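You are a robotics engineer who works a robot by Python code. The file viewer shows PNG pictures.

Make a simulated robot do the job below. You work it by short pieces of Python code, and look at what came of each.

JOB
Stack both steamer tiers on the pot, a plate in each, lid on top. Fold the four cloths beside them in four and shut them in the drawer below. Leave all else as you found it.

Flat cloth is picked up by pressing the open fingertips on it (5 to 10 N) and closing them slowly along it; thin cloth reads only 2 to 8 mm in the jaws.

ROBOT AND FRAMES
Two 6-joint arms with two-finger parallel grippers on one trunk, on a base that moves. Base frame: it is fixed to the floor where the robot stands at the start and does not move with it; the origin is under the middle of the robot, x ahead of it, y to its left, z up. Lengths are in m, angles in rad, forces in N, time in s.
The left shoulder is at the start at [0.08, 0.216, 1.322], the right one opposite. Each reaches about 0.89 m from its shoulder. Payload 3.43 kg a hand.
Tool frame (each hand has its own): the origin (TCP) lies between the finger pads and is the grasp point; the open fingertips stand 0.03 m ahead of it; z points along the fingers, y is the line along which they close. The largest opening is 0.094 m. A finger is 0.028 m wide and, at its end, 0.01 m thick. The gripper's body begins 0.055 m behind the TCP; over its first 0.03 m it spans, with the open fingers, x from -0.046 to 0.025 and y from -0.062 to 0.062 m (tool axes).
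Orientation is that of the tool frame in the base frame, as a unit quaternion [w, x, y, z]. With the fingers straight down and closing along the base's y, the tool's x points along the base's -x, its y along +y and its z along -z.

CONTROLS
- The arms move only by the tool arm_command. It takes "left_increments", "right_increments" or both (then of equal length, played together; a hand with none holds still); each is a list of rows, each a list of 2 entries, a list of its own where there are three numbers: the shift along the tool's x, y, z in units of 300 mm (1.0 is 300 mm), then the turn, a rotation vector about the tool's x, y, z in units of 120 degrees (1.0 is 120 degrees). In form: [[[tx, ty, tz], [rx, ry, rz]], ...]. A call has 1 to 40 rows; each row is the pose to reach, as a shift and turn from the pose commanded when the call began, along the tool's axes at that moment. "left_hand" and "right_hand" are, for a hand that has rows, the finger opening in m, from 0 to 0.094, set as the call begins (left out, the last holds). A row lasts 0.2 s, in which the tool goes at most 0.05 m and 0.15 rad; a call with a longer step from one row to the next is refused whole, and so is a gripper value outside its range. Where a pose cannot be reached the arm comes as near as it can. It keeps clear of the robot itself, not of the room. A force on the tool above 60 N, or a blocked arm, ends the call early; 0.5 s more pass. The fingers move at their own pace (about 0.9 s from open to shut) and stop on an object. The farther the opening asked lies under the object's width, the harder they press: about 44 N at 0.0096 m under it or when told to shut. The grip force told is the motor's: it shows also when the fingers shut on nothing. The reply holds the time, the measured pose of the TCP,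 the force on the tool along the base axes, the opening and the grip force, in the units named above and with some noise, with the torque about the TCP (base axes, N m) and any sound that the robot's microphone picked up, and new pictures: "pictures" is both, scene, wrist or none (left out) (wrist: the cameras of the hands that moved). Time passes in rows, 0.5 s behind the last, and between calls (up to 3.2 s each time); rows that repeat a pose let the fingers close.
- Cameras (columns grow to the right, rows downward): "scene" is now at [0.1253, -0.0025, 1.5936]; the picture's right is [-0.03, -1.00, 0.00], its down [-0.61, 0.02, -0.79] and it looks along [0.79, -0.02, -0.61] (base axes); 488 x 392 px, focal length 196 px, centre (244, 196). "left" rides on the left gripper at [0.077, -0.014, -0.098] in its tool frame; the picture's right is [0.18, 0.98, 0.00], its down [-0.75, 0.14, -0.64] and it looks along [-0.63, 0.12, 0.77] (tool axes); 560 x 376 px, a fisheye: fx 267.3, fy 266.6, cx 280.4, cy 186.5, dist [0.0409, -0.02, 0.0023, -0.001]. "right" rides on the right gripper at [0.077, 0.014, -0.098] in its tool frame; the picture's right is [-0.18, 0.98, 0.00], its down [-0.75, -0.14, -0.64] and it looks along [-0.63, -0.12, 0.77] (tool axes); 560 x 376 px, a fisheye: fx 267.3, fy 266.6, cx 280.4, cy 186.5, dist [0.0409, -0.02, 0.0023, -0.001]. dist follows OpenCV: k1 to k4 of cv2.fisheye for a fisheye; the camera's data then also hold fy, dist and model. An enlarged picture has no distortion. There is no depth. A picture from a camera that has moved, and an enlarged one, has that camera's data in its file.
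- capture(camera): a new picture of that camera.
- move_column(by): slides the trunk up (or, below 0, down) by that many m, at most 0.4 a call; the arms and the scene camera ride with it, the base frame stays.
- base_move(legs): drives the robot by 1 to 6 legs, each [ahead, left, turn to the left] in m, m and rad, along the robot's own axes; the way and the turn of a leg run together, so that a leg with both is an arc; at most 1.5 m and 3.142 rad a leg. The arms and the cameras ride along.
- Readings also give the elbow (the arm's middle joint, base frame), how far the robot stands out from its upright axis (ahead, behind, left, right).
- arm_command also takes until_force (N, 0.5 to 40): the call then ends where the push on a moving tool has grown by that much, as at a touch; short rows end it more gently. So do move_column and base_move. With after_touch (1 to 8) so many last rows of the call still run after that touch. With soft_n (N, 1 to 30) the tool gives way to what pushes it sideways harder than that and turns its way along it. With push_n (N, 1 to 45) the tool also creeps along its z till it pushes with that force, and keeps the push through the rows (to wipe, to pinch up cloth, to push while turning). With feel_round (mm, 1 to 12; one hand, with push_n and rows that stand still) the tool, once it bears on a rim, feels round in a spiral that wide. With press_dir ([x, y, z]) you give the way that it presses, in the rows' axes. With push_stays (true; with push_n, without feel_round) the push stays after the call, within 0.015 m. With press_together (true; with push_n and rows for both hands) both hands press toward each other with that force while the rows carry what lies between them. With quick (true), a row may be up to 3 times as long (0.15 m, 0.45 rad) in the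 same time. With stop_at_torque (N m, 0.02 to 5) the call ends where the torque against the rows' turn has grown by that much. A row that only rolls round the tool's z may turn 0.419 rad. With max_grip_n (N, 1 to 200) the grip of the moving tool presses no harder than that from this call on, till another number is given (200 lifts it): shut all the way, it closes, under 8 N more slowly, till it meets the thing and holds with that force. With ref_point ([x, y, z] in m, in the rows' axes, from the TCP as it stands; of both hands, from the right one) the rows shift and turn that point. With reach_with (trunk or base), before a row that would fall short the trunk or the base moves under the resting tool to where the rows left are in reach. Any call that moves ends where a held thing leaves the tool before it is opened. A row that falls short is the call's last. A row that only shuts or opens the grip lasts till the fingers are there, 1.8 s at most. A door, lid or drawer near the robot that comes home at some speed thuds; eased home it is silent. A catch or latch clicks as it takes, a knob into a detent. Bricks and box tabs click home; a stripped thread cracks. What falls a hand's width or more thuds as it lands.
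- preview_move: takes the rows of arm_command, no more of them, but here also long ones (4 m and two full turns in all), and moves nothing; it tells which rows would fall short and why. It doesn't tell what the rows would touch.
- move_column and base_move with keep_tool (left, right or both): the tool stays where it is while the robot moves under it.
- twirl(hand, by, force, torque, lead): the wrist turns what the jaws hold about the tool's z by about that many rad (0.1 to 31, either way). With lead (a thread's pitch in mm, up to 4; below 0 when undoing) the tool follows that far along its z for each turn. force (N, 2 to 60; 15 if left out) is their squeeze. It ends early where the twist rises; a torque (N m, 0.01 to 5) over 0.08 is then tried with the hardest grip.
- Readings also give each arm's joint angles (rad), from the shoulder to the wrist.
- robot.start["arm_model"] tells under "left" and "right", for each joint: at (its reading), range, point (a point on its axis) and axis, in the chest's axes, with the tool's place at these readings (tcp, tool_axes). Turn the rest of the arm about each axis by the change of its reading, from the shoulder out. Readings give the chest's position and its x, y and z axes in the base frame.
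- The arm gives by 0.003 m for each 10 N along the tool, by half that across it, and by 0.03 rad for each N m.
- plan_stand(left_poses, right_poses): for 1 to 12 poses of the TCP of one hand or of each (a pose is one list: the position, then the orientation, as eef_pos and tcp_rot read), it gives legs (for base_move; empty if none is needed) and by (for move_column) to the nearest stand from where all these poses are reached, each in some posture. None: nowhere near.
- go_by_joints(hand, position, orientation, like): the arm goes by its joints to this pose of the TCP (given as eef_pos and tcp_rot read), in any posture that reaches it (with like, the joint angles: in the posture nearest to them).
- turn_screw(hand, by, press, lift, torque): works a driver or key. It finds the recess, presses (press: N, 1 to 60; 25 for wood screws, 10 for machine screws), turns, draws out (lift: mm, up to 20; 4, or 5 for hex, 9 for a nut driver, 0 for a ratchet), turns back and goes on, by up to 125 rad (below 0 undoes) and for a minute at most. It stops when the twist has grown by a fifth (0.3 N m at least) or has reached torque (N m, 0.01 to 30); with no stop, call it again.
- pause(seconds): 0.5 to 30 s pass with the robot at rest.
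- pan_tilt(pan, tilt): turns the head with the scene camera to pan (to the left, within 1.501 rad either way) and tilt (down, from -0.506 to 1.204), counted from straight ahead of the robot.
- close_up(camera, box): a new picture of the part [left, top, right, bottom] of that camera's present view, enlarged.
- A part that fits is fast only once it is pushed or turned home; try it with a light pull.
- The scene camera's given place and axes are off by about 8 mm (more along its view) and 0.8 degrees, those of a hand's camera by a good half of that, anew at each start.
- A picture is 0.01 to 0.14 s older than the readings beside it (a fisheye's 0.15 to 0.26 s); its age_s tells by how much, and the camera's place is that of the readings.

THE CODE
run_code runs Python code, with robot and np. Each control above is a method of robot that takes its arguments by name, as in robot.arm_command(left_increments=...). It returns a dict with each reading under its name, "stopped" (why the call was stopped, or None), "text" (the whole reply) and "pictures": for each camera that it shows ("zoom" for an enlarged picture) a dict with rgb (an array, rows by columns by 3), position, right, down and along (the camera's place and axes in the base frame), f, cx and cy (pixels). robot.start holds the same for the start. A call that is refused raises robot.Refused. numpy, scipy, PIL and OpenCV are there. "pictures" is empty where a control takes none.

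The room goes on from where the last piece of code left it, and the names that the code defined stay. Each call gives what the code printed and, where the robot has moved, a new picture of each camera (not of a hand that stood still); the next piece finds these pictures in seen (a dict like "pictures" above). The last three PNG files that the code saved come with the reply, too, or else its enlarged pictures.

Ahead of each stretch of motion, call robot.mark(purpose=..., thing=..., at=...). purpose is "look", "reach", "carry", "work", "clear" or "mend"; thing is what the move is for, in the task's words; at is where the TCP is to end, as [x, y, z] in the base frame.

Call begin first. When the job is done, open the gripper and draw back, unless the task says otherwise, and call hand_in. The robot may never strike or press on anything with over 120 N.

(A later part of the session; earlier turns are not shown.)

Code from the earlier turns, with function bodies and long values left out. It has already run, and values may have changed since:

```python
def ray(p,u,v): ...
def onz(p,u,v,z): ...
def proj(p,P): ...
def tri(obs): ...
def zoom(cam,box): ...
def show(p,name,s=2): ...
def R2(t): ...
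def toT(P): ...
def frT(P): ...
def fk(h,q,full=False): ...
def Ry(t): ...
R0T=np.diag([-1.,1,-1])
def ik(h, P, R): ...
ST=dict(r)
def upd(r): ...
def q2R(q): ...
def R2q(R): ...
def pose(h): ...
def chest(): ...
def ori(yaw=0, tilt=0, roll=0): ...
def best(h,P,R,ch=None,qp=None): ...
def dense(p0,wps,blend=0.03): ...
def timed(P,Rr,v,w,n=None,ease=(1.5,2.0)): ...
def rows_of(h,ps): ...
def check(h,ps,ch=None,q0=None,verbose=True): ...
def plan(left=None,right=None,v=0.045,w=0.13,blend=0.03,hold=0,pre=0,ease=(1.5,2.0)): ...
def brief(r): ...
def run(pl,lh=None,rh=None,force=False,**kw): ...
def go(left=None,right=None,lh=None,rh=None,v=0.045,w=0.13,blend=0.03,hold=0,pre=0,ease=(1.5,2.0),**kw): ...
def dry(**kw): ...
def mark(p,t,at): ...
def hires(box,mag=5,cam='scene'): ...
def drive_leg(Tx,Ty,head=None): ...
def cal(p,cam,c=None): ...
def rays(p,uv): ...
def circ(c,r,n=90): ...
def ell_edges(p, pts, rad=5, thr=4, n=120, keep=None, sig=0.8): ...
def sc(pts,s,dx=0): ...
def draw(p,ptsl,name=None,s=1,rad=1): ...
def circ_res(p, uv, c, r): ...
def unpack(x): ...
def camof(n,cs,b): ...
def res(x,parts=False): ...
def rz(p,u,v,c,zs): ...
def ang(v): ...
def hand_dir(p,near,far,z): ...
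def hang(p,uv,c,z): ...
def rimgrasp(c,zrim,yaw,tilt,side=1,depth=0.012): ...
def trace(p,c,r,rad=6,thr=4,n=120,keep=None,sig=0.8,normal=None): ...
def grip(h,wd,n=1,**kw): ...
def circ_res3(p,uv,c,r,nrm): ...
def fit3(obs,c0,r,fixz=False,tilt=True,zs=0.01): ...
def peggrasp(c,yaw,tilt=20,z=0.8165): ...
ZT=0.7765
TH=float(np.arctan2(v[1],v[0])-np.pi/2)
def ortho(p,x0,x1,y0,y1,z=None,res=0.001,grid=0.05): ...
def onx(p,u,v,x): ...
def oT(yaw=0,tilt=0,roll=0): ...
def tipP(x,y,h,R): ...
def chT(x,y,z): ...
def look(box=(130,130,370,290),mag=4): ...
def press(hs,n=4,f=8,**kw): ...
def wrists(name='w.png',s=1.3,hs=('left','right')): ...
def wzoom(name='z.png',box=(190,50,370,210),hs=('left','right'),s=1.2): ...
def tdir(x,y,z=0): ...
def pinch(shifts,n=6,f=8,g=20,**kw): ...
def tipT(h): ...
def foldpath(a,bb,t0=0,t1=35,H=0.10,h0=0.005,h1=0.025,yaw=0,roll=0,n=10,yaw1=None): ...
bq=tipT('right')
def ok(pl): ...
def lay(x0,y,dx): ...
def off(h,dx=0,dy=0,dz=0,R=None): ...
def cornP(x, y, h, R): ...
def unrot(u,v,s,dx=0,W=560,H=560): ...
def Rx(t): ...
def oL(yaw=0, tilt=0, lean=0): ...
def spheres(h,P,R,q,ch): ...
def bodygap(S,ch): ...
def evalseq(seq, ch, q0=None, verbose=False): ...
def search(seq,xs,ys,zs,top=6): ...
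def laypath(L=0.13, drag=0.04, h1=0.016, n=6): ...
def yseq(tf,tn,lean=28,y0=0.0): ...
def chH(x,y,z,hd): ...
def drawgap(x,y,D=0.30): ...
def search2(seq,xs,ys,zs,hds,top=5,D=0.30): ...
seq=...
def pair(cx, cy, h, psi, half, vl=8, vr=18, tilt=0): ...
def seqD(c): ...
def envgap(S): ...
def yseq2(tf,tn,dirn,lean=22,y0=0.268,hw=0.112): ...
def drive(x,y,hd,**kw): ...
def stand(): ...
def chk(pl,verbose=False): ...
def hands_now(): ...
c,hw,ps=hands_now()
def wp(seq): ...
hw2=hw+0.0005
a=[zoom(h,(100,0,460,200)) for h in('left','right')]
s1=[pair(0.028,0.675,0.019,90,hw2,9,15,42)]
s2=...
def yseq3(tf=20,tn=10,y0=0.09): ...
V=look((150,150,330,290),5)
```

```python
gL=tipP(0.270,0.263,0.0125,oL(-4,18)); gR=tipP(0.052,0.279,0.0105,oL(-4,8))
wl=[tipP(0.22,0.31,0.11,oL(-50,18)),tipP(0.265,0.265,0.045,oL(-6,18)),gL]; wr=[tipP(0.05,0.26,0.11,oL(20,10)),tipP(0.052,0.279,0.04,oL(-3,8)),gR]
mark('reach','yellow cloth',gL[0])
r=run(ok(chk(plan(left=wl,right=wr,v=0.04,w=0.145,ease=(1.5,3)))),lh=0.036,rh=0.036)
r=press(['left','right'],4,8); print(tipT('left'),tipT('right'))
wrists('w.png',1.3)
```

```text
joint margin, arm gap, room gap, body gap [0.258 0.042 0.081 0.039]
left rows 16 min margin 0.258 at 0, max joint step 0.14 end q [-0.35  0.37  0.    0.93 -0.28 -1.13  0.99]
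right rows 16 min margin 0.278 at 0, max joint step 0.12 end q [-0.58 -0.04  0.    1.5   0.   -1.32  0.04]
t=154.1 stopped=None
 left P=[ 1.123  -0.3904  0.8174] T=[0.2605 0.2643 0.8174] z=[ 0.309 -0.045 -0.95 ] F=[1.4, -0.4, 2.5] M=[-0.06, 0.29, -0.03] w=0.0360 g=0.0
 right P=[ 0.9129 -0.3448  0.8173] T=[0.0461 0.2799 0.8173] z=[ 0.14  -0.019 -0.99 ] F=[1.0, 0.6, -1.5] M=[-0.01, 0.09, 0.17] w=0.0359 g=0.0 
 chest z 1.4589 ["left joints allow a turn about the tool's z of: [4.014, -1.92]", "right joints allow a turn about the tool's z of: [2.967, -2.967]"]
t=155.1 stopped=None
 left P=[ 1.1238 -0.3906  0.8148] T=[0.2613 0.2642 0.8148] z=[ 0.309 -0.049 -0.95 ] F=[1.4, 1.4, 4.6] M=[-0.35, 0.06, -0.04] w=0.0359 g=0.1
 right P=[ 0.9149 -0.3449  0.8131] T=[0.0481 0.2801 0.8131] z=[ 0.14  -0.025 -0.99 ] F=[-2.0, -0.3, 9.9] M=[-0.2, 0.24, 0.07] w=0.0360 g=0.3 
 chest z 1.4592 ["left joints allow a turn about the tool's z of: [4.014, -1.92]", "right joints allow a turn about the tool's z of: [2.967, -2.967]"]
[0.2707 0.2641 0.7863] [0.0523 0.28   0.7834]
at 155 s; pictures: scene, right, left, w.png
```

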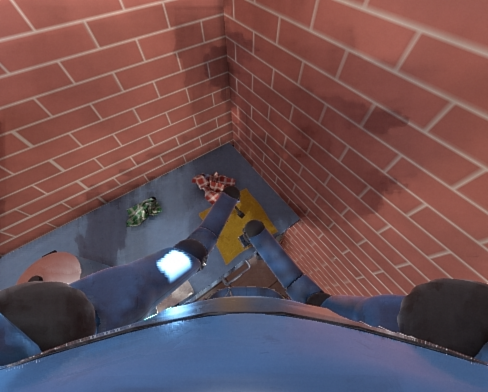

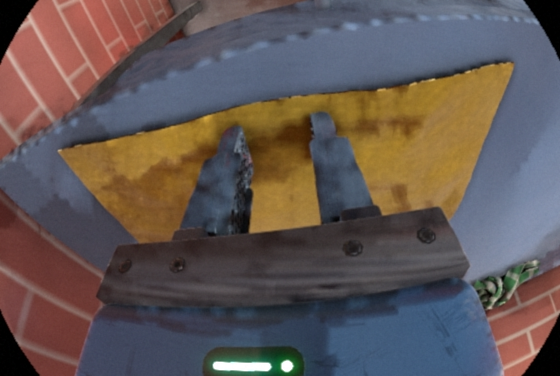

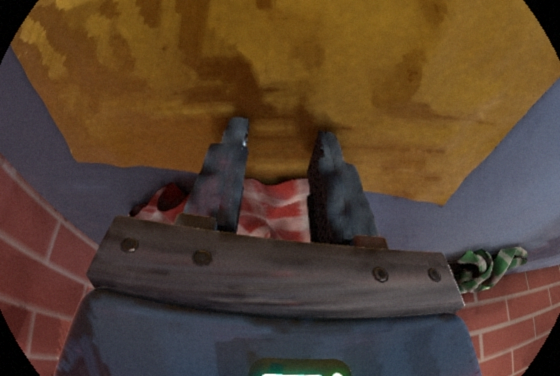

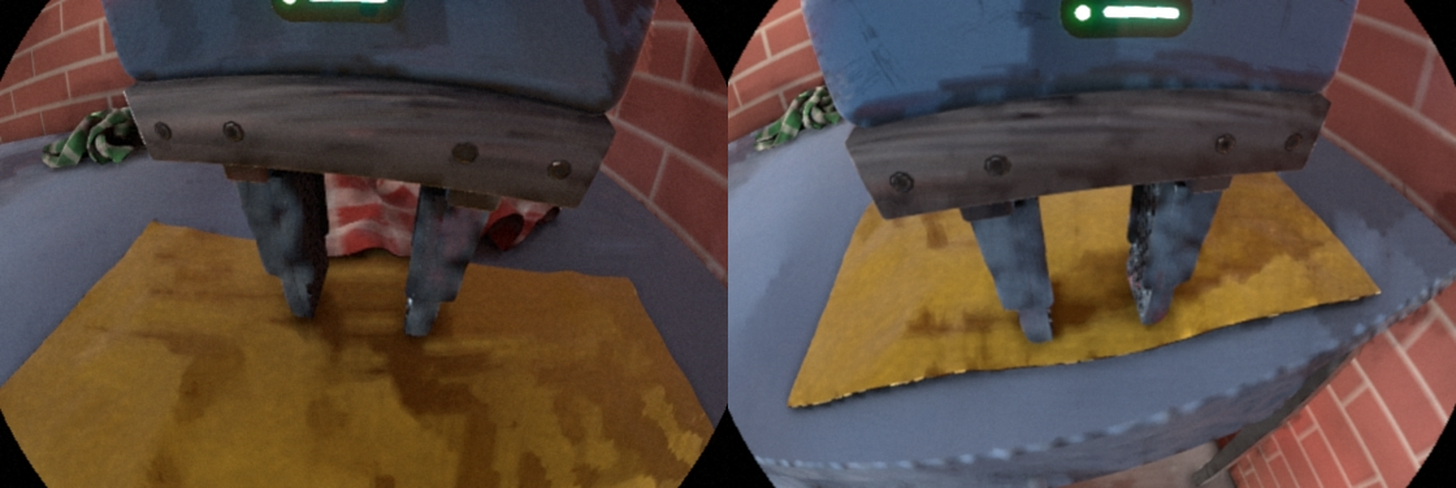

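```python
mark('work','yellow cloth',pose('left')[0])
r=pinch({'left':(0,0),'right':(0,0)},f=9)
assert ST['left_width']>0.001 and ST['right_width']>0.001
a,bq=tipT('left'),tipT('right'); hw=np.linalg.norm((a-bq)[:2])/2; xc=(a[0]+bq[0])/2
def nf(x,y,h,lean=0,yaw=0,tf=18,tn=8,hw_=None):
    hh=hw if hw_ is None else hw_; u=np.array([np.cos(np.radians(yaw)),np.sin(np.radians(yaw))])
    return {'left':tipP(x+hh*u[0],y+hh*u[1],h,oL(yaw,tf,lean)),'right':tipP(x-hh*u[0],y-hh*u[1],h,oL(yaw,tn,lean))}
seq=[nf(xc-0.016,0.272,0.018,0,-4),nf(xc-0.018,0.272,0.08,0,-4),nf(xc-0.012,0.27,0.15,0,-3),nf(xc,0.18,0.165,0,-1),nf(xc+0.003,0.085,0.16,0,0)]
mark('work','yellow cloth',seq[-1]['left'][0])
r=run(ok(chk(plan(**wp(seq),v=0.028,blend=0.015,ease=(2.5,4),hold=1))),max_grip_n=200)
wrists('w.png',1.3); V=look((190,160,310,280),6); show(V,'a.png',1.2)
```

```text
t=158.5 stopped=None
 left P=[ 1.1253 -0.392   0.8143] T=[0.263  0.2631 0.8143] z=[ 0.307 -0.049 -0.951] F=[-2.1, -1.2, 9.3] M=[-0.06, -0.24, 0.04] w=0.0000 g=34.2
 right P=[ 0.916  -0.3452  0.8132] T=[0.0492 0.2799 0.8132] z=[ 0.142 -0.021 -0.99 ] F=[1.2, 0.6, 8.4] M=[-0.2, 0.12, -0.05] w=0.0021 g=23.6 
 chest z 1.4589 ["left joints allow a turn about the tool's z of: [4.014, -1.92]", "right joints allow a turn about the tool's z of: [2.967, -2.967]"]
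Traceback (most recent call last):
  File "code70", line 4, in <module>
    assert ST['left_width']>0.001 and ST['right_width']>0.001
           ^^^^^^^^^^^^^^^^^^^^^^^^^^^^^^^^^^^^^^^^^^^^^^^^^^
AssertionError
at 159 s; pictures: scene, right, left
```

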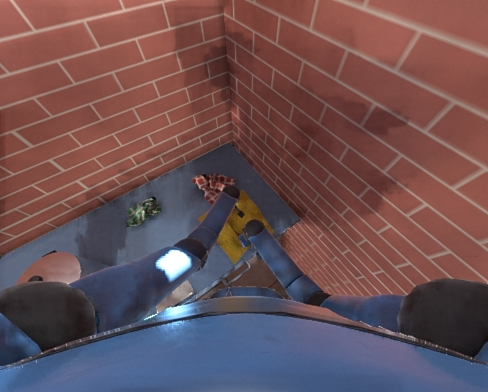

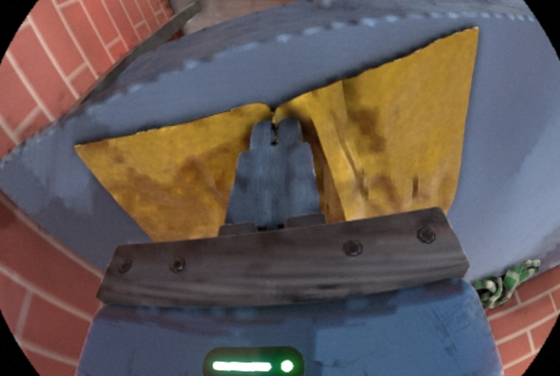

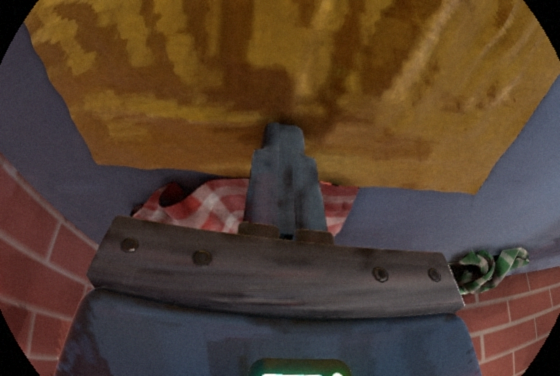

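```python
WW=wrists('w.png',1.3)
show(ortho(WW[0],0.05,0.36,0.05,0.50,z=ZT+0.004,res=0.0005,grid=0.02),'a.png',1)
c1=toT(onz(WW[0],478,192,ZT+0.004)); c2=toT(onz(WW[0],97,165,ZT+0.004)); print(c1,c2,(c1+c2)/2,np.linalg.norm(c1-c2))
c1=toT(onz(WW[1],478,27,ZT+0.004)); c2=toT(onz(WW[1],75,146,ZT+0.004)); print(c1,c2,(c1+c2)/2,np.linalg.norm(c1-c2))
for h in('left','right'): print(h,R2(TH).T@pose(h)[1][:,1])
```

```text
[0.2974 0.4326 0.7805] [0.3086 0.1256 0.7805] [0.303  0.2791 0.7805] 0.3072445596903591
[-0.0003  0.395   0.7805] [0.0102 0.1488 0.7805] [0.0049 0.2719 0.7805] 0.24651799924867338
left [0.0691 0.9975 0.0173]
right [0.0671 0.9977 0.009 ]
at 159 s; pictures: w.png, a.png
```

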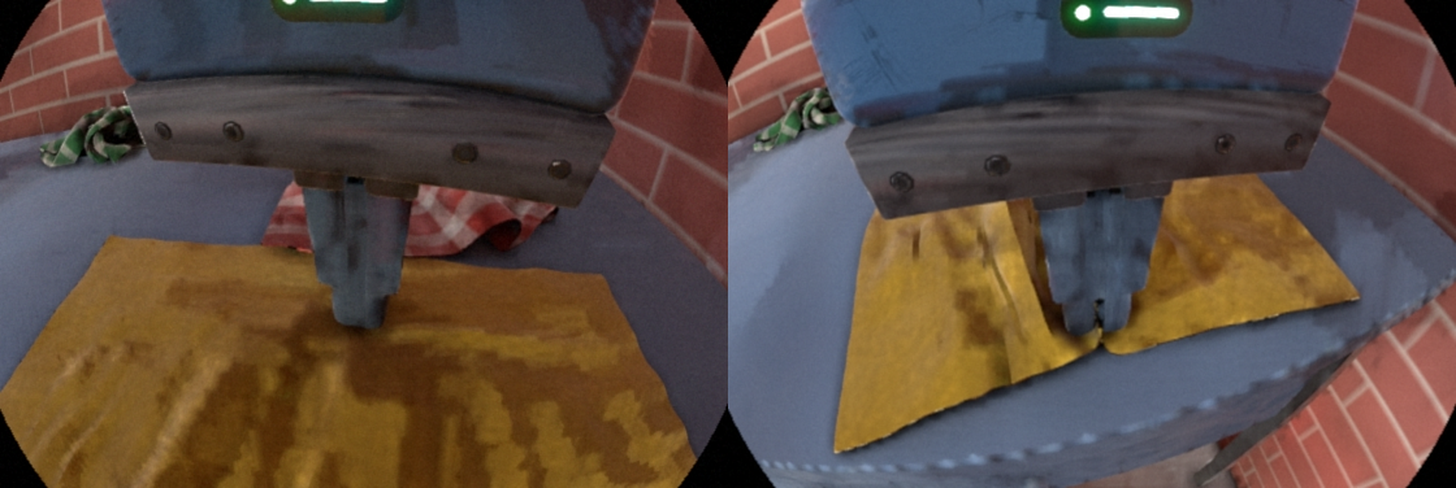

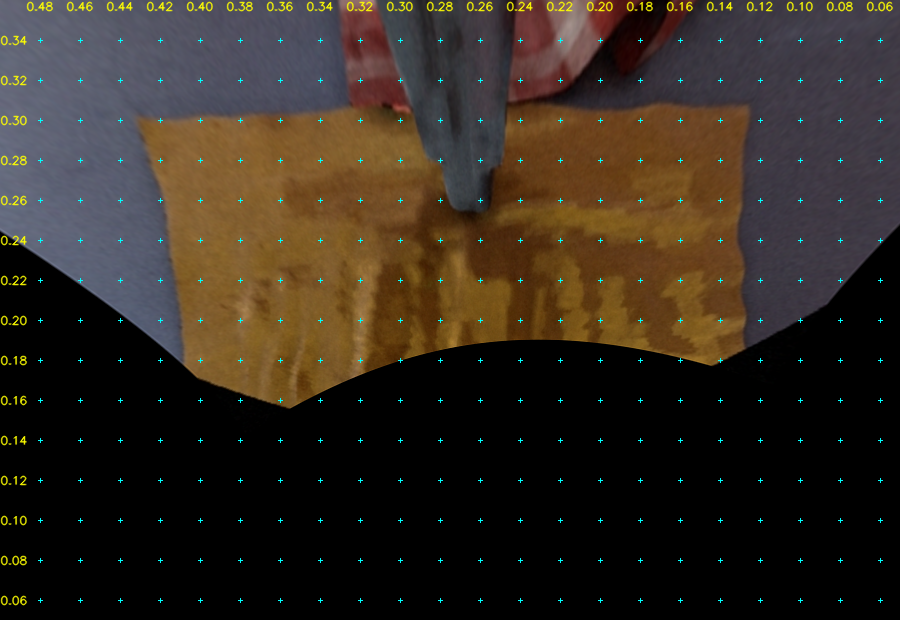

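```python
def slope(h): return float(pose(h)[1][2,1])
gL=tipP(0.279,0.277,0.0085,oT(0,6))
mark('mend','yellow cloth',gL[0])
r=go(left=[off('left',0,0,0.012)],v=0.012,ease=(0.5,0.5))
r=run(ok(chk(plan(left=[tipP(0.278,0.277,0.022,oT(0,6)),gL],v=0.012,w=0.06,blend=0.005,ease=(1,2),hold=1))),lh=0.042,max_grip_n=200)
r=press(['left'],3,8); print(tipT('left'),slope('left'))
```

```text
left rows 2 min margin 0.710 at 0, max joint step 0.05 end q [-0.35  0.37  0.    0.96 -0.28 -1.16  0.98]
t=159.4 stopped=None
 left P=[ 1.1256 -0.3904  0.8218] T=[0.2631 0.2647 0.8218] z=[ 0.305 -0.045 -0.951] F=[-0.3, 1.0, -0.3] M=[-0.2, -0.06, -0.13] w=0.0000 g=33.8
 right P=[ 0.9161 -0.3452  0.8132] T=[0.0493 0.28   0.8132] z=[ 0.14  -0.019 -0.99 ] F=[0.0, 1.4, 9.7] M=[-0.16, 0.17, -0.05] w=0.0021 g=23.3 
 chest z 1.4589 ["left joints allow a turn about the tool's z of: [3.84, -1.92]"]
joint margin, arm gap, room gap, body gap [0.575 0.056 0.083 0.039]
left rows 8 min margin 0.575 at 6, max joint step 0.05 end q [-0.24  0.47  0.    0.79 -0.08 -1.19  0.88]
t=161.1 stopped=None
 left P=[ 1.1397 -0.3801  0.8154] T=[0.2756 0.2769 0.8154] z=[ 0.105 -0.013 -0.994] F=[-0.6, 0.8, 0.2] M=[-0.17, 0.07, -0.03] w=0.0416 g=0.0
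 right P=[ 0.9161 -0.3452  0.8132] T=[0.0493 0.28   0.8132] z=[ 0.138 -0.019 -0.99 ] F=[0.0, 1.4, 9.7] M=[-0.18, 0.14, -0.05] w=0.0021 g=23.2 
 chest z 1.4589 ["left joints allow a turn about the tool's z of: [3.84, -2.094]"]
t=161.9 stopped=None
 left P=[ 1.1401 -0.3804  0.8128] T=[0.276  0.2766 0.8128] z=[ 0.107 -0.016 -0.994] F=[0.0, 2.6, 8.7] M=[-0.18, 0.24, 0.02] w=0.0416 g=0.1
 right P=[ 0.916  -0.3451  0.8132] T=[0.0492 0.28   0.8132] z=[ 0.142 -0.021 -0.99 ] F=[1.0, 0.0, 8.8] M=[-0.22, 0.11, -0.06] w=0.0021 g=23.4 
 chest z 1.4591 ["left joints allow a turn about the tool's z of: [3.84, -2.094]"]
[0.2793 0.2766 0.783 ] -0.00040806202542786364
at 162 s; pictures: scene, left
```

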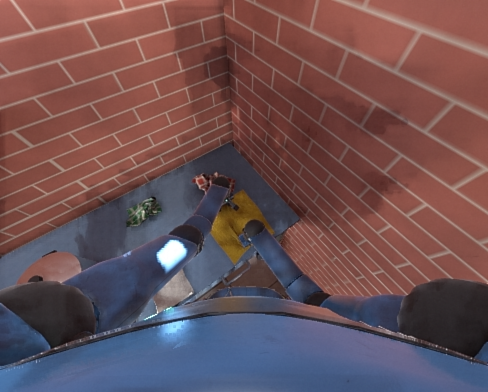

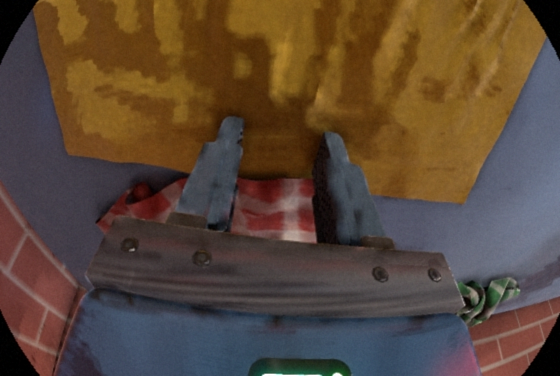

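```python
r=pinch({'left':(0,0)},f=9)
wrists('w.png',1.3)
```

```text
t=165.5 stopped=None
 left P=[ 1.1406 -0.3812  0.8128] T=[0.2766 0.2759 0.8128] z=[ 0.107 -0.019 -0.994] F=[0.5, -1.2, 8.9] M=[0.04, 0.28, 0.01] w=0.0025 g=22.9
 right P=[ 0.9161 -0.3452  0.8132] T=[0.0493 0.28   0.8132] z=[ 0.14  -0.019 -0.99 ] F=[0.7, 0.9, 8.9] M=[-0.19, 0.12, -0.06] w=0.0021 g=22.5 
 chest z 1.4589 ["left joints allow a turn about the tool's z of: [3.84, -2.094]"]
at 166 s; pictures: scene, left, w.png
```

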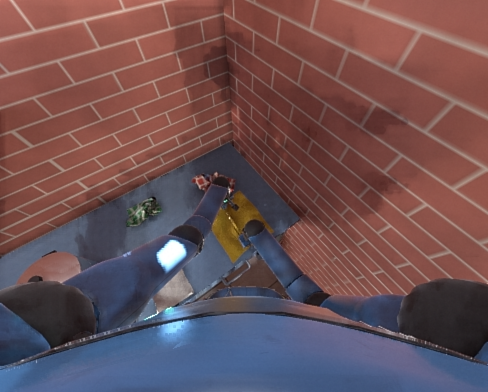

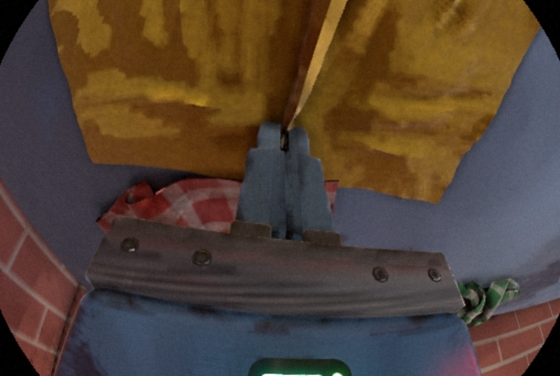

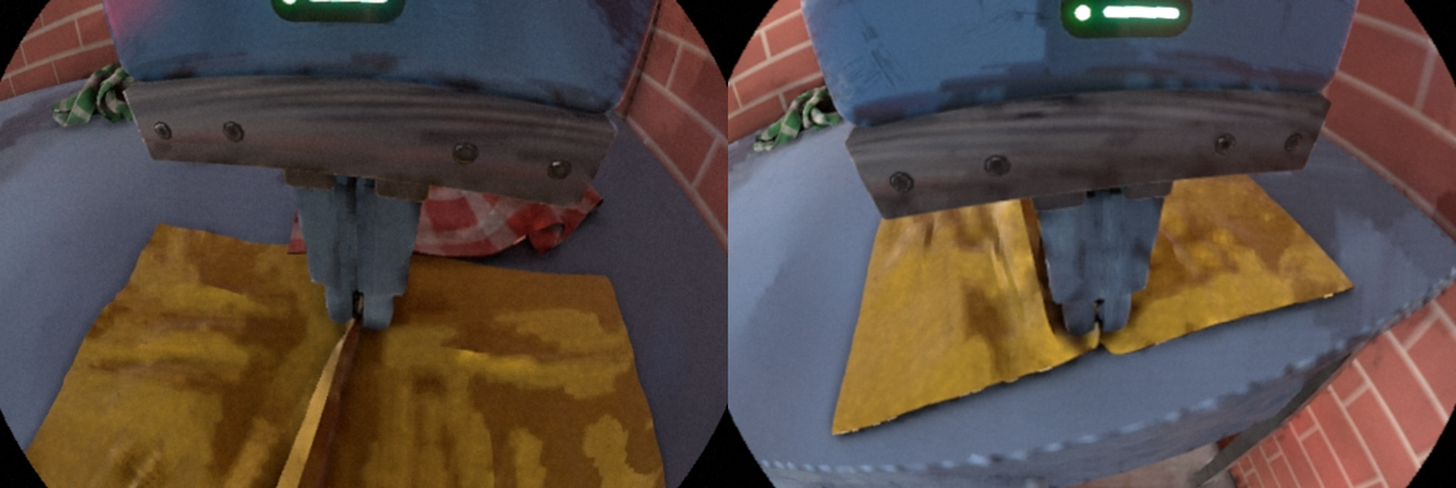

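```python
a,bq=tipT('left'),tipT('right'); hw=np.linalg.norm((a-bq)[:2])/2; xc=(a[0]+bq[0])/2; print(a,bq)
def nf(x,y,h,lean=0,yaw=0,tf=18,tn=8,hw_=None):
    hh=hw if hw_ is None else hw_; u=np.array([np.cos(np.radians(yaw)),np.sin(np.radians(yaw))])
    Rl=R2(TH+np.radians(yaw))@Rx(-np.radians(lean))
    return {'left':tipP(x+hh*u[0],y+hh*u[1],h,Rl@Ry(-np.radians(tf))@R0T),'right':tipP(x-hh*u[0],y-hh*u[1],h,Rl@Ry(-np.radians(tn))@R0T)}
seq=[nf(xc-0.012,0.278,0.02,0,-1,6,8),nf(xc-0.012,0.278,0.08,0,-1,10,8),nf(xc-0.006,0.275,0.15,0,0,14,8),nf(xc,0.18,0.165,0,0,18,8),nf(xc,0.085,0.16,0,0,20,8)]
mark('work','yellow cloth',seq[-1]['left'][0])
r=run(ok(chk(plan(**wp(seq),v=0.028,blend=0.015,ease=(2.5,4),hold=1))),max_grip_n=200)
wrists('w.png',1.3); V=look((190,160,310,280),6); show(V,'a.png',1.2)
```

```text
[0.2799 0.2758 0.783 ] [0.0536 0.28   0.7835]
joint margin, arm gap, room gap, body gap [-1.     0.064  0.06   0.039]
left hand would fall short: row 15, 16, 17 (row 15: the arm is stretched; short by 0.005 m and 0.0 rad; the last pose is in reach with the trunk moved by -0.05 m; with reach_with the robot looks for a place from which the rows are in reach)
Traceback (most recent call last):
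  File "code74", line 9, in <module>
    r=run(ok(chk(plan(**wp(seq),v=0.028,blend=0.015,ease=(2.5,4),hold=1))),max_grip_n=200)
          ~~^^^^^^^^^^^^^^^^^^^^^^^^^^^^^^^^^^^^^^^^^^^^^^^^^^^^^^^^^^^^^^
  File "code47", line 6, in ok
    if 'every row' not in t: print(t); raise Exception('short')
                                       ^^^^^^^^^^^^^^^^^^^^^^^^
Exception: short
at 166 s; pictures: scene
```

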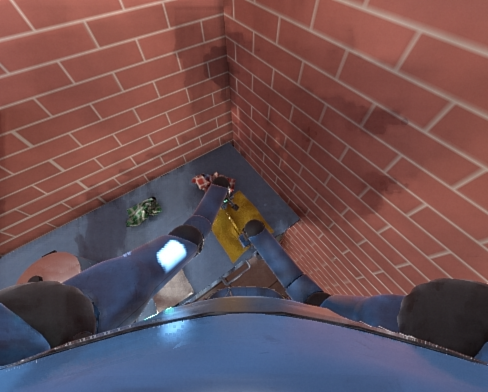

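```python
seq=[nf(xc-0.012,0.278,0.02,0,-1,6,8),nf(xc-0.012,0.278,0.08,0,-1,10,8),nf(xc-0.006,0.275,0.15,0,0,14,8),nf(xc,0.18,0.165,4,0,18,8),nf(xc,0.085,0.16,9,0,20,8)]
r=run(ok(chk(plan(**wp(seq),v=0.028,blend=0.015,ease=(2.5,4),hold=1))),max_grip_n=200)
wrists('w.png',1.3); V=look((190,160,310,280),6); show(V,'a.png',1.2)
```

```text
joint margin, arm gap, room gap, body gap [0.226 0.064 0.077 0.039]
left rows 17 min margin 0.389 at 6, max joint step 0.15 end q [-0.49  0.76  0.    0.73 -0.26 -1.2   1.19]
right rows 17 min margin 0.226 at 9, max joint step 0.09 end q [-0.14  0.07  0.    1.83 -0.08 -1.7  -0.5 ]
t=169.4 stopped=None
 left P=[ 1.1082 -0.5649  0.9587] T=[0.2704 0.0895 0.9587] z=[ 0.316 -0.189 -0.93 ] F=[0.1, 1.2, 0.6] M=[-0.21, 0.22, -0.02] w=0.0023 g=43.8
 right P=[ 0.8885 -0.5339  0.9612] T=[0.0485 0.0893 0.9612] z=[ 0.111 -0.17  -0.979] F=[1.9, 0.1, -0.1] M=[0.04, 0.29, -0.17] w=0.0017 g=44.3 
 chest z 1.4589 ["left joints allow a turn about the tool's z of: [4.189, -1.745]", "right joints allow a turn about the tool's z of: [3.491, -2.443]"]
at 170 s; pictures: scene, right, left, w.png, a.png
```

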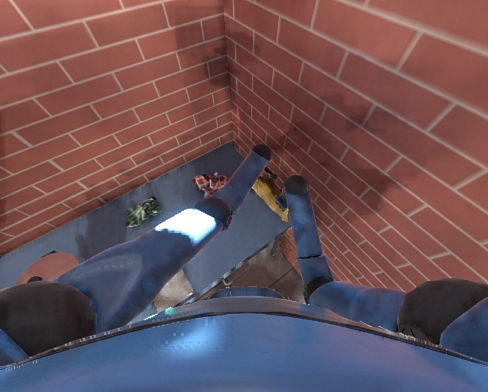

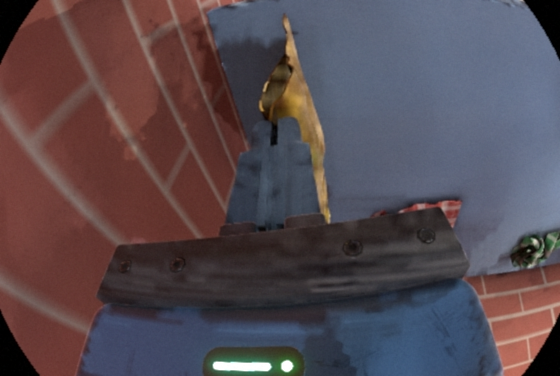

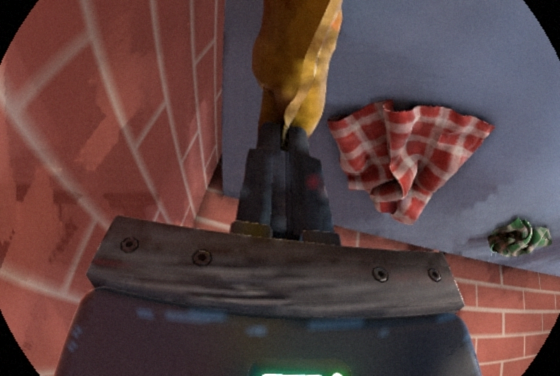

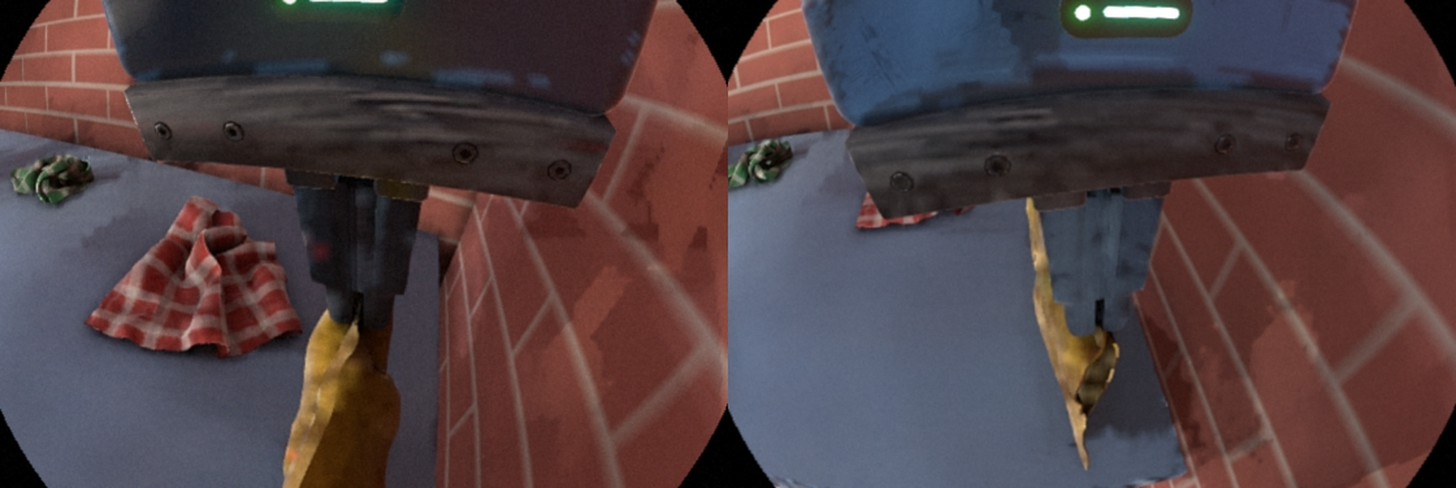

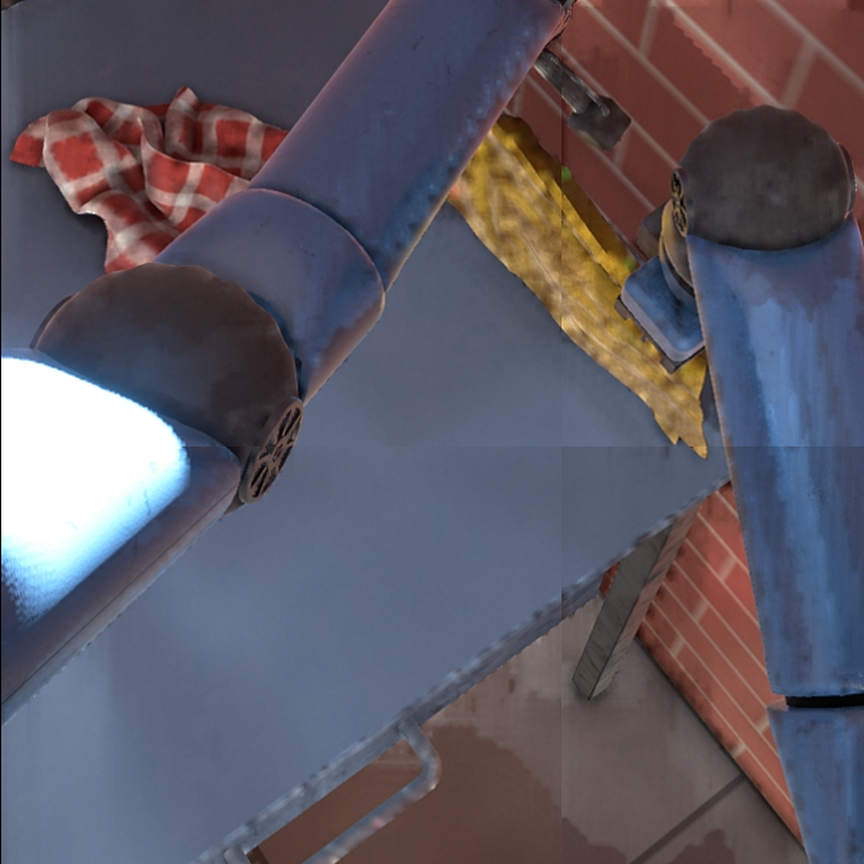

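```python
RED1=cal(zoom('left',[320,80,500,230]),'left')
seq=[nf(xc,0.085+d*0.96,h+0.004,9+22*f,0,20-6*f,8) for d,h,f in laypath()[1:]]+[nf(xc,0.258,0.0175,40,0,13,8)]
mark('work','yellow cloth',seq[-1]['left'][0])
r=run(ok(chk(plan(**wp(seq),v=0.022,blend=0.008,ease=(2,2.5),hold=1))))
wrists('w.png',1.3); V=look((190,160,310,280),6); show(V,'a.png',1.2); show(np.rot90(RED1['rgb'],2),'r.png',1.5)
```

```text
joint margin, arm gap, room gap, body gap [0.322 0.05  0.045 0.004]
left rows 15 min margin 0.528 at 0, max joint step 0.15 end q [-0.07  0.14  0.    1.11  0.57 -0.69  0.42]
right rows 15 min margin 0.322 at 0, max joint step 0.11 end q [-0.95  0.06  0.    1.22 -0.71 -1.43  0.44]
t=173.9 stopped=None
 left P=[ 1.1369 -0.3799  0.8165] T=[0.2728 0.2767 0.8165] z=[ 0.142 -0.652 -0.745] F=[1.2, -1.8, 1.2] M=[0.31, 0.18, -0.08] w=0.0023 g=44.2
 right P=[ 0.9174 -0.3481  0.8164] T=[0.051  0.2773 0.8164] z=[ 0.046 -0.652 -0.757] F=[2.2, -1.8, 0.3] M=[0.44, 0.15, -0.32] w=0.0016 g=43.8 
 chest z 1.4589 ["left joints allow a turn about the tool's z of: [3.316, -2.443]", "right joints allow a turn about the tool's z of: [2.443, -3.316]"]
at 174 s; pictures: scene, right, left, w.png, a.png, r.png
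```

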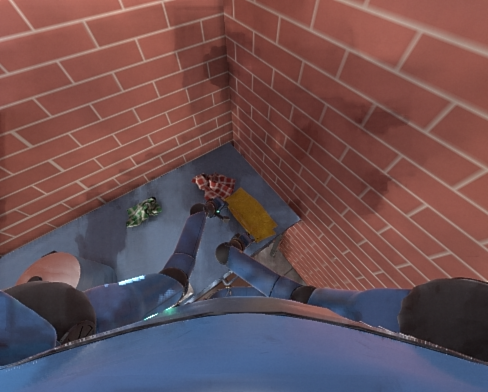

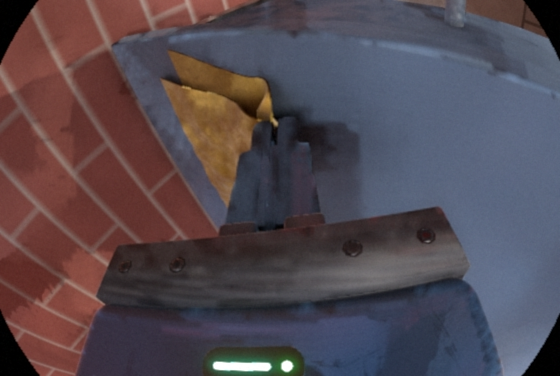

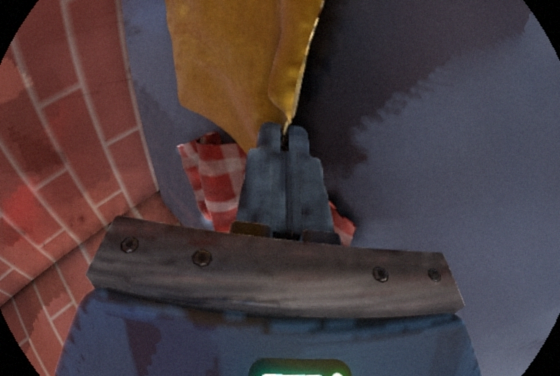

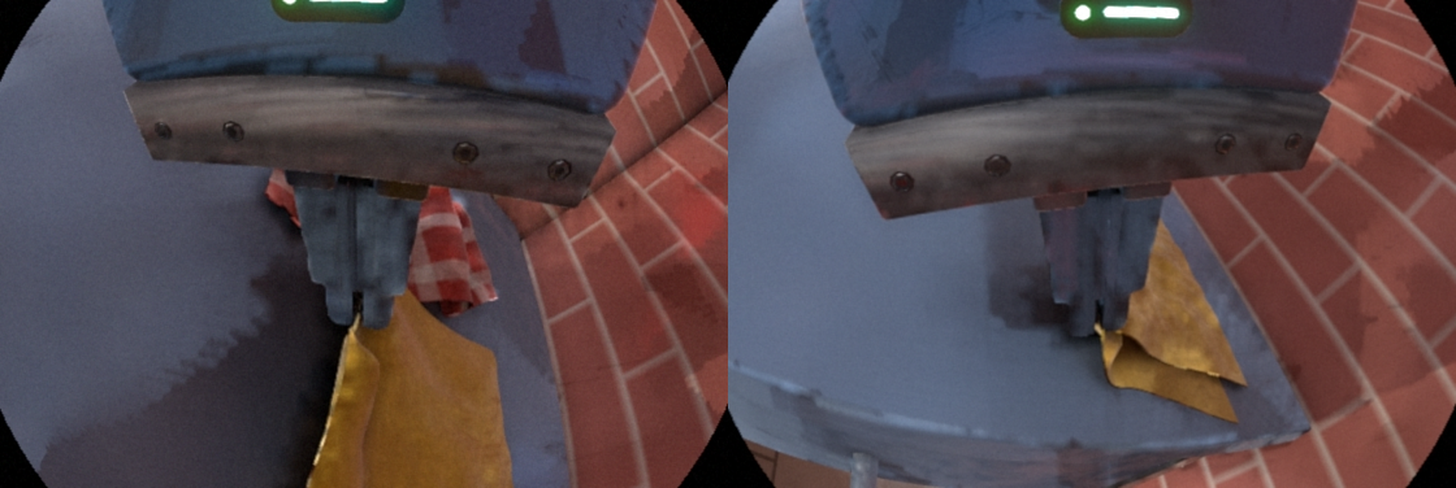

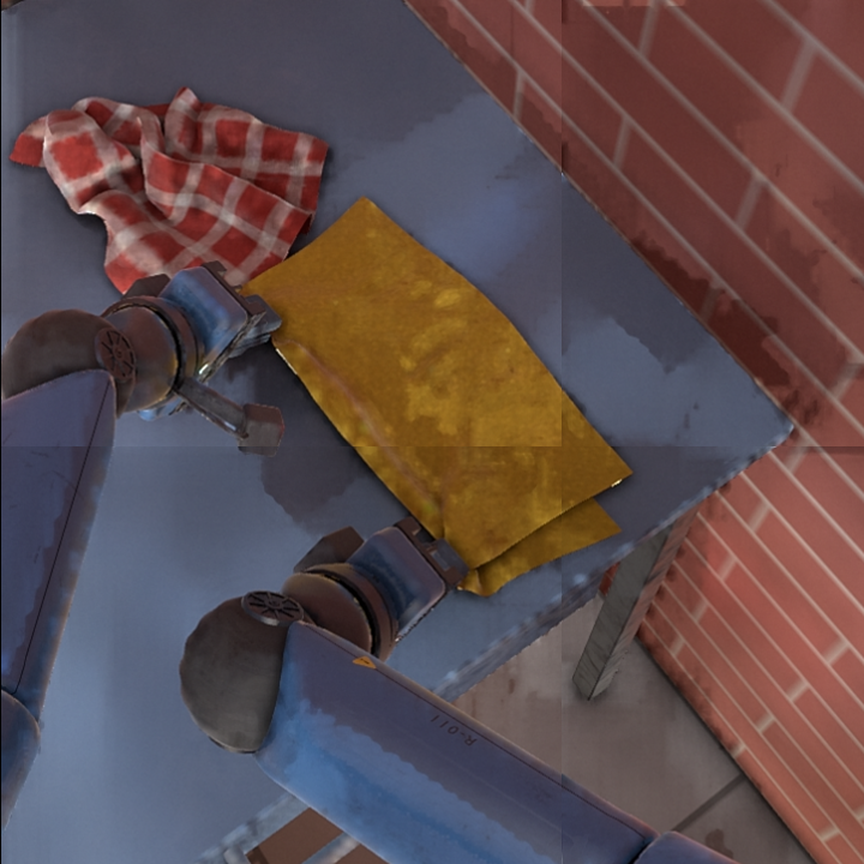

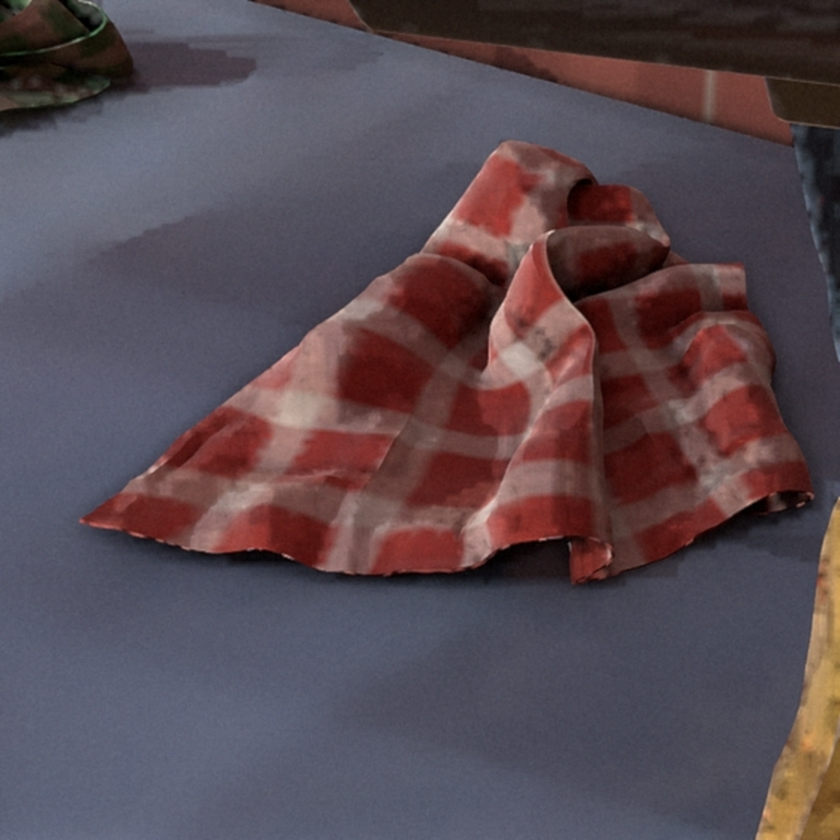

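```python
show(ortho(V,-0.04,0.40,0.04,0.40,z=ZT+0.006,res=0.0005,grid=0.02),'b.png',1)
```

```text
at 174 s; pictures: b.png
```

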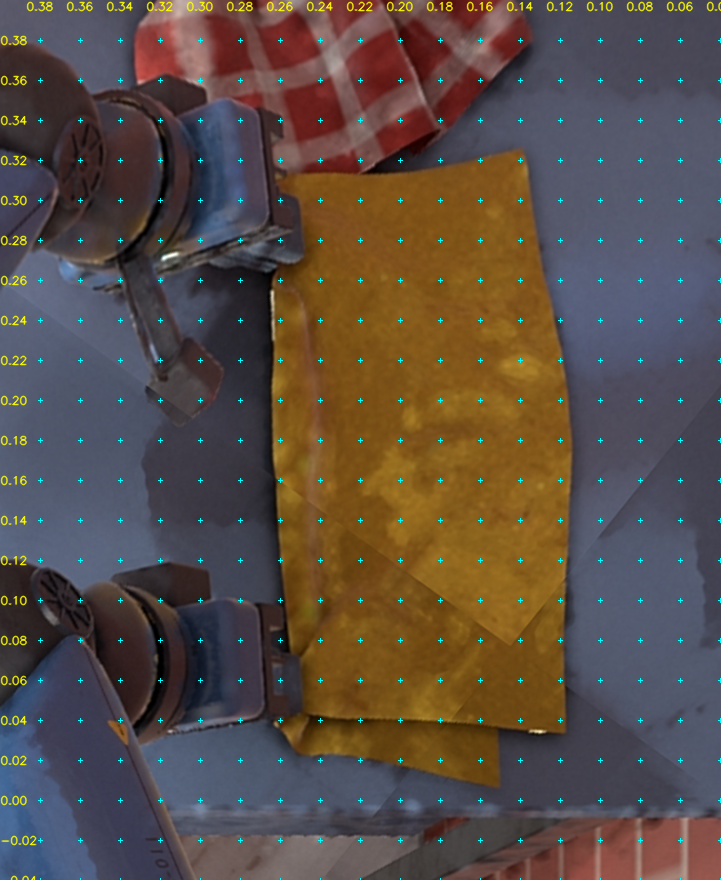

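```python
seq=[nf(xc-0.008,0.272,0.021,40,0,13,8),nf(xc-0.014,0.285,0.0175,40,0,13,8)]
r=run(ok(chk(plan(**wp(seq),v=0.012,blend=0.005,hold=1))))
V=look((190,170,310,280),6); show(ortho(V,-0.04,0.40,0.04,0.40,z=ZT+0.006,res=0.0005,grid=0.02),'b.png',1)
a=[zoom(h,(140,0,400,200)) for h in('left','right')]; show(np.hstack([np.rot90(p['rgb'],2) for p in a]),'z.png',1.3)
```

```text
joint margin, arm gap, room gap, body gap [ 0.521  0.044  0.045 -0.005]
right hand would fall short: row 3, 4, 5, 6 (row 3: the arm would meet the robot's body; short by 0.005 m and 0.0 rad; the last pose is in reach with the trunk moved by -0.05 m; with reach_with the robot looks for a place from which the rows are in reach)
Traceback (most recent call last):
  File "code78", line 3, in <module>
    r=run(ok(chk(plan(**wp(seq),v=0.012,blend=0.005,hold=1))))
          ~~^^^^^^^^^^^^^^^^^^^^^^^^^^^^^^^^^^^^^^^^^^^^^^^^^
  File "code47", line 6, in ok
    if 'every row' not in t: print(t); raise Exception('short')
                                       ^^^^^^^^^^^^^^^^^^^^^^^^
Exception: short
at 174 s; pictures: scene
```

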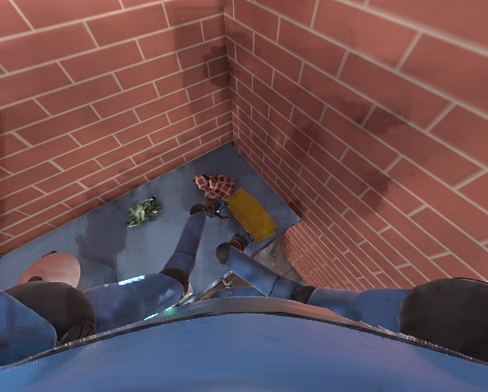

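```python
seq=[nf(xc-0.008,0.272,0.021,36,0,13,2),nf(xc-0.014,0.285,0.0175,34,0,13,-2)]
r=run(ok(chk(plan(**wp(seq),v=0.012,w=0.06,blend=0.005,hold=1))))
V=look((190,170,310,280),6); show(ortho(V,-0.04,0.40,0.04,0.40,z=ZT+0.006,res=0.0005,grid=0.02),'b.png',1)
a=[zoom(h,(140,0,400,200)) for h in('left','right')]; show(np.hstack([np.rot90(p['rgb'],2) for p in a]),'z.png',1.3)
```

```text
joint margin, arm gap, room gap, body gap [ 0.429  0.017  0.046 -0.003]
left rows 7 min margin 0.914 at 0, max joint step 0.05 end q [-0.08  0.07  0.    1.25  0.4  -0.79  0.55]
right rows 7 min margin 0.429 at 5, max joint step 0.04 end q [-0.95  0.13  0.    1.19 -0.54 -1.58  0.41]
t=175.5 stopped=None
 left P=[ 1.1265 -0.3532  0.8185] T=[0.2587 0.3016 0.8185] z=[ 0.14  -0.569 -0.81 ] F=[2.6, -1.4, 1.5] M=[0.15, 0.31, -0.18] w=0.0023 g=44.1
 right P=[ 0.9104 -0.3219  0.8186] T=[0.0404 0.3022 0.8186] z=[-0.108 -0.548 -0.83 ] F=[2.2, -0.5, 1.2] M=[0.46, 0.14, -0.21] w=0.0016 g=43.8 
 chest z 1.4589 ["left joints allow a turn about the tool's z of: [3.491, -2.443]", "right joints allow a turn about the tool's z of: [2.443, -3.316]"]
at 176 s; pictures: scene, right, left, b.png, z.png
```

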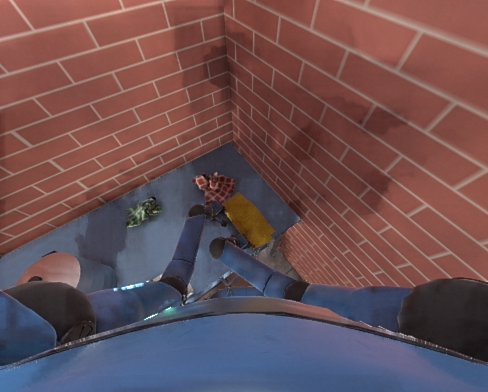

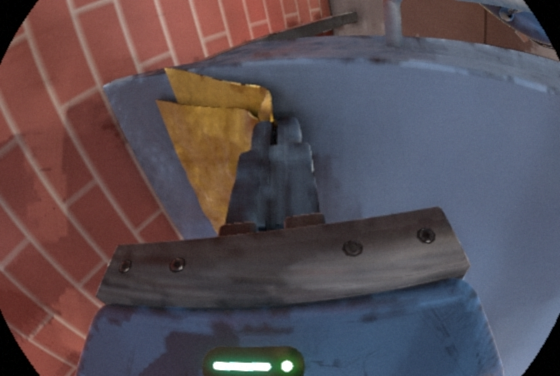

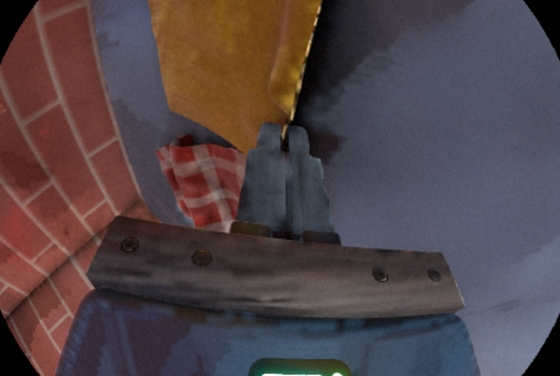

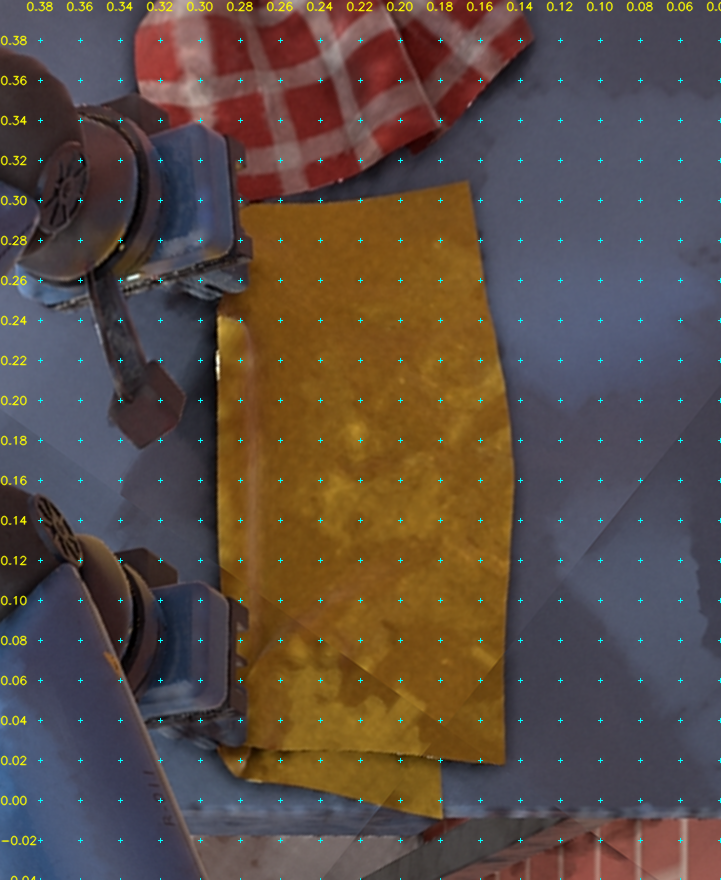

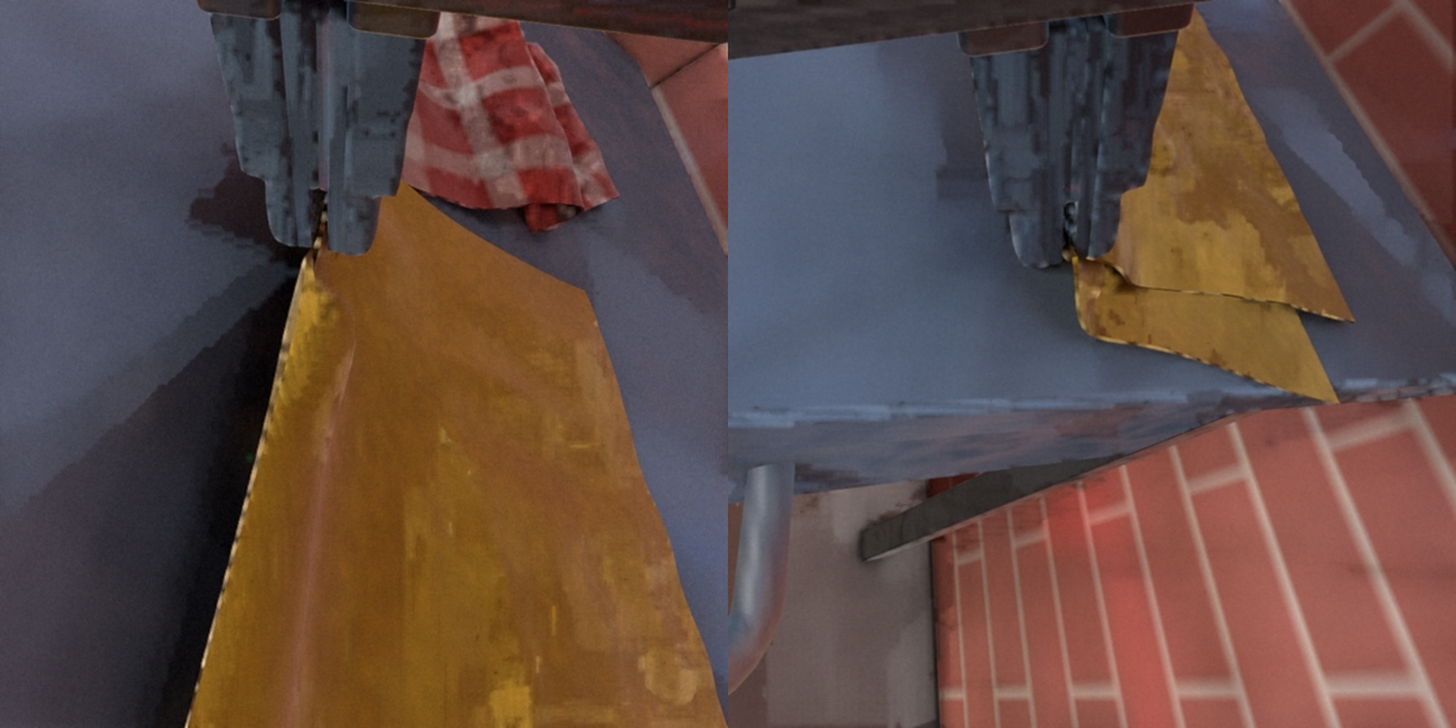

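```python
s=[nf(xc-0.012,0.30,0.036,32,0,13,-2),nf(xc-0.005,0.31,0.08,20,0,13,2),{'left':tipP(0.24,0.47,0.17,oT(-20,18)),'right':tipP(0.06,0.24,0.17,oT(-15,10))}]
mark('clear','yellow cloth',s[-1]['left'][0])
r=run(ok(chk(plan(**wp(s),v=0.035,pre=2,ease=(3,2)))),lh=0.02,rh=0.02)
V=look((110,130,320,290),6); show(V,'a.png',1); show(ortho(V,-0.04,0.62,0.0,0.8,z=ZT+0.006,res=0.0008),'b.png',1)
```

```text
joint margin, arm gap, room gap, body gap [ 0.227  0.016  0.055 -0.002]
left rows 12 min margin 0.388 at 11, max joint step 0.17 end q [ 0.05 -0.18  0.    2.11 -0.06 -1.62  0.2 ]
right rows 12 min margin 0.227 at 11, max joint step 0.14 end q [-0.49 -0.02  0.    1.98 -0.03 -1.78  0.14]
t=179.4 stopped=None
 left P=[ 1.1231 -0.18    0.9746] T=[0.231  0.4726 0.9746] z=[ 0.272 -0.151 -0.95 ] F=[0.0, 1.1, -0.5] M=[-0.24, -0.03, -0.04] w=0.0203 g=0.0
 right P=[ 0.9167 -0.3845  0.9764] T=[0.0554 0.2411 0.9764] z=[ 0.154 -0.072 -0.985] F=[2.7, 0.1, -0.3] M=[0.06, 0.43, -0.1] w=0.0196 g=0.0 
 chest z 1.4589 ["left joints allow a turn about the tool's z of: [3.142, -2.793]", "right joints allow a turn about the tool's z of: [2.793, -3.142]"]
at 179 s; pictures: scene, right, left, a.png, b.png
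```

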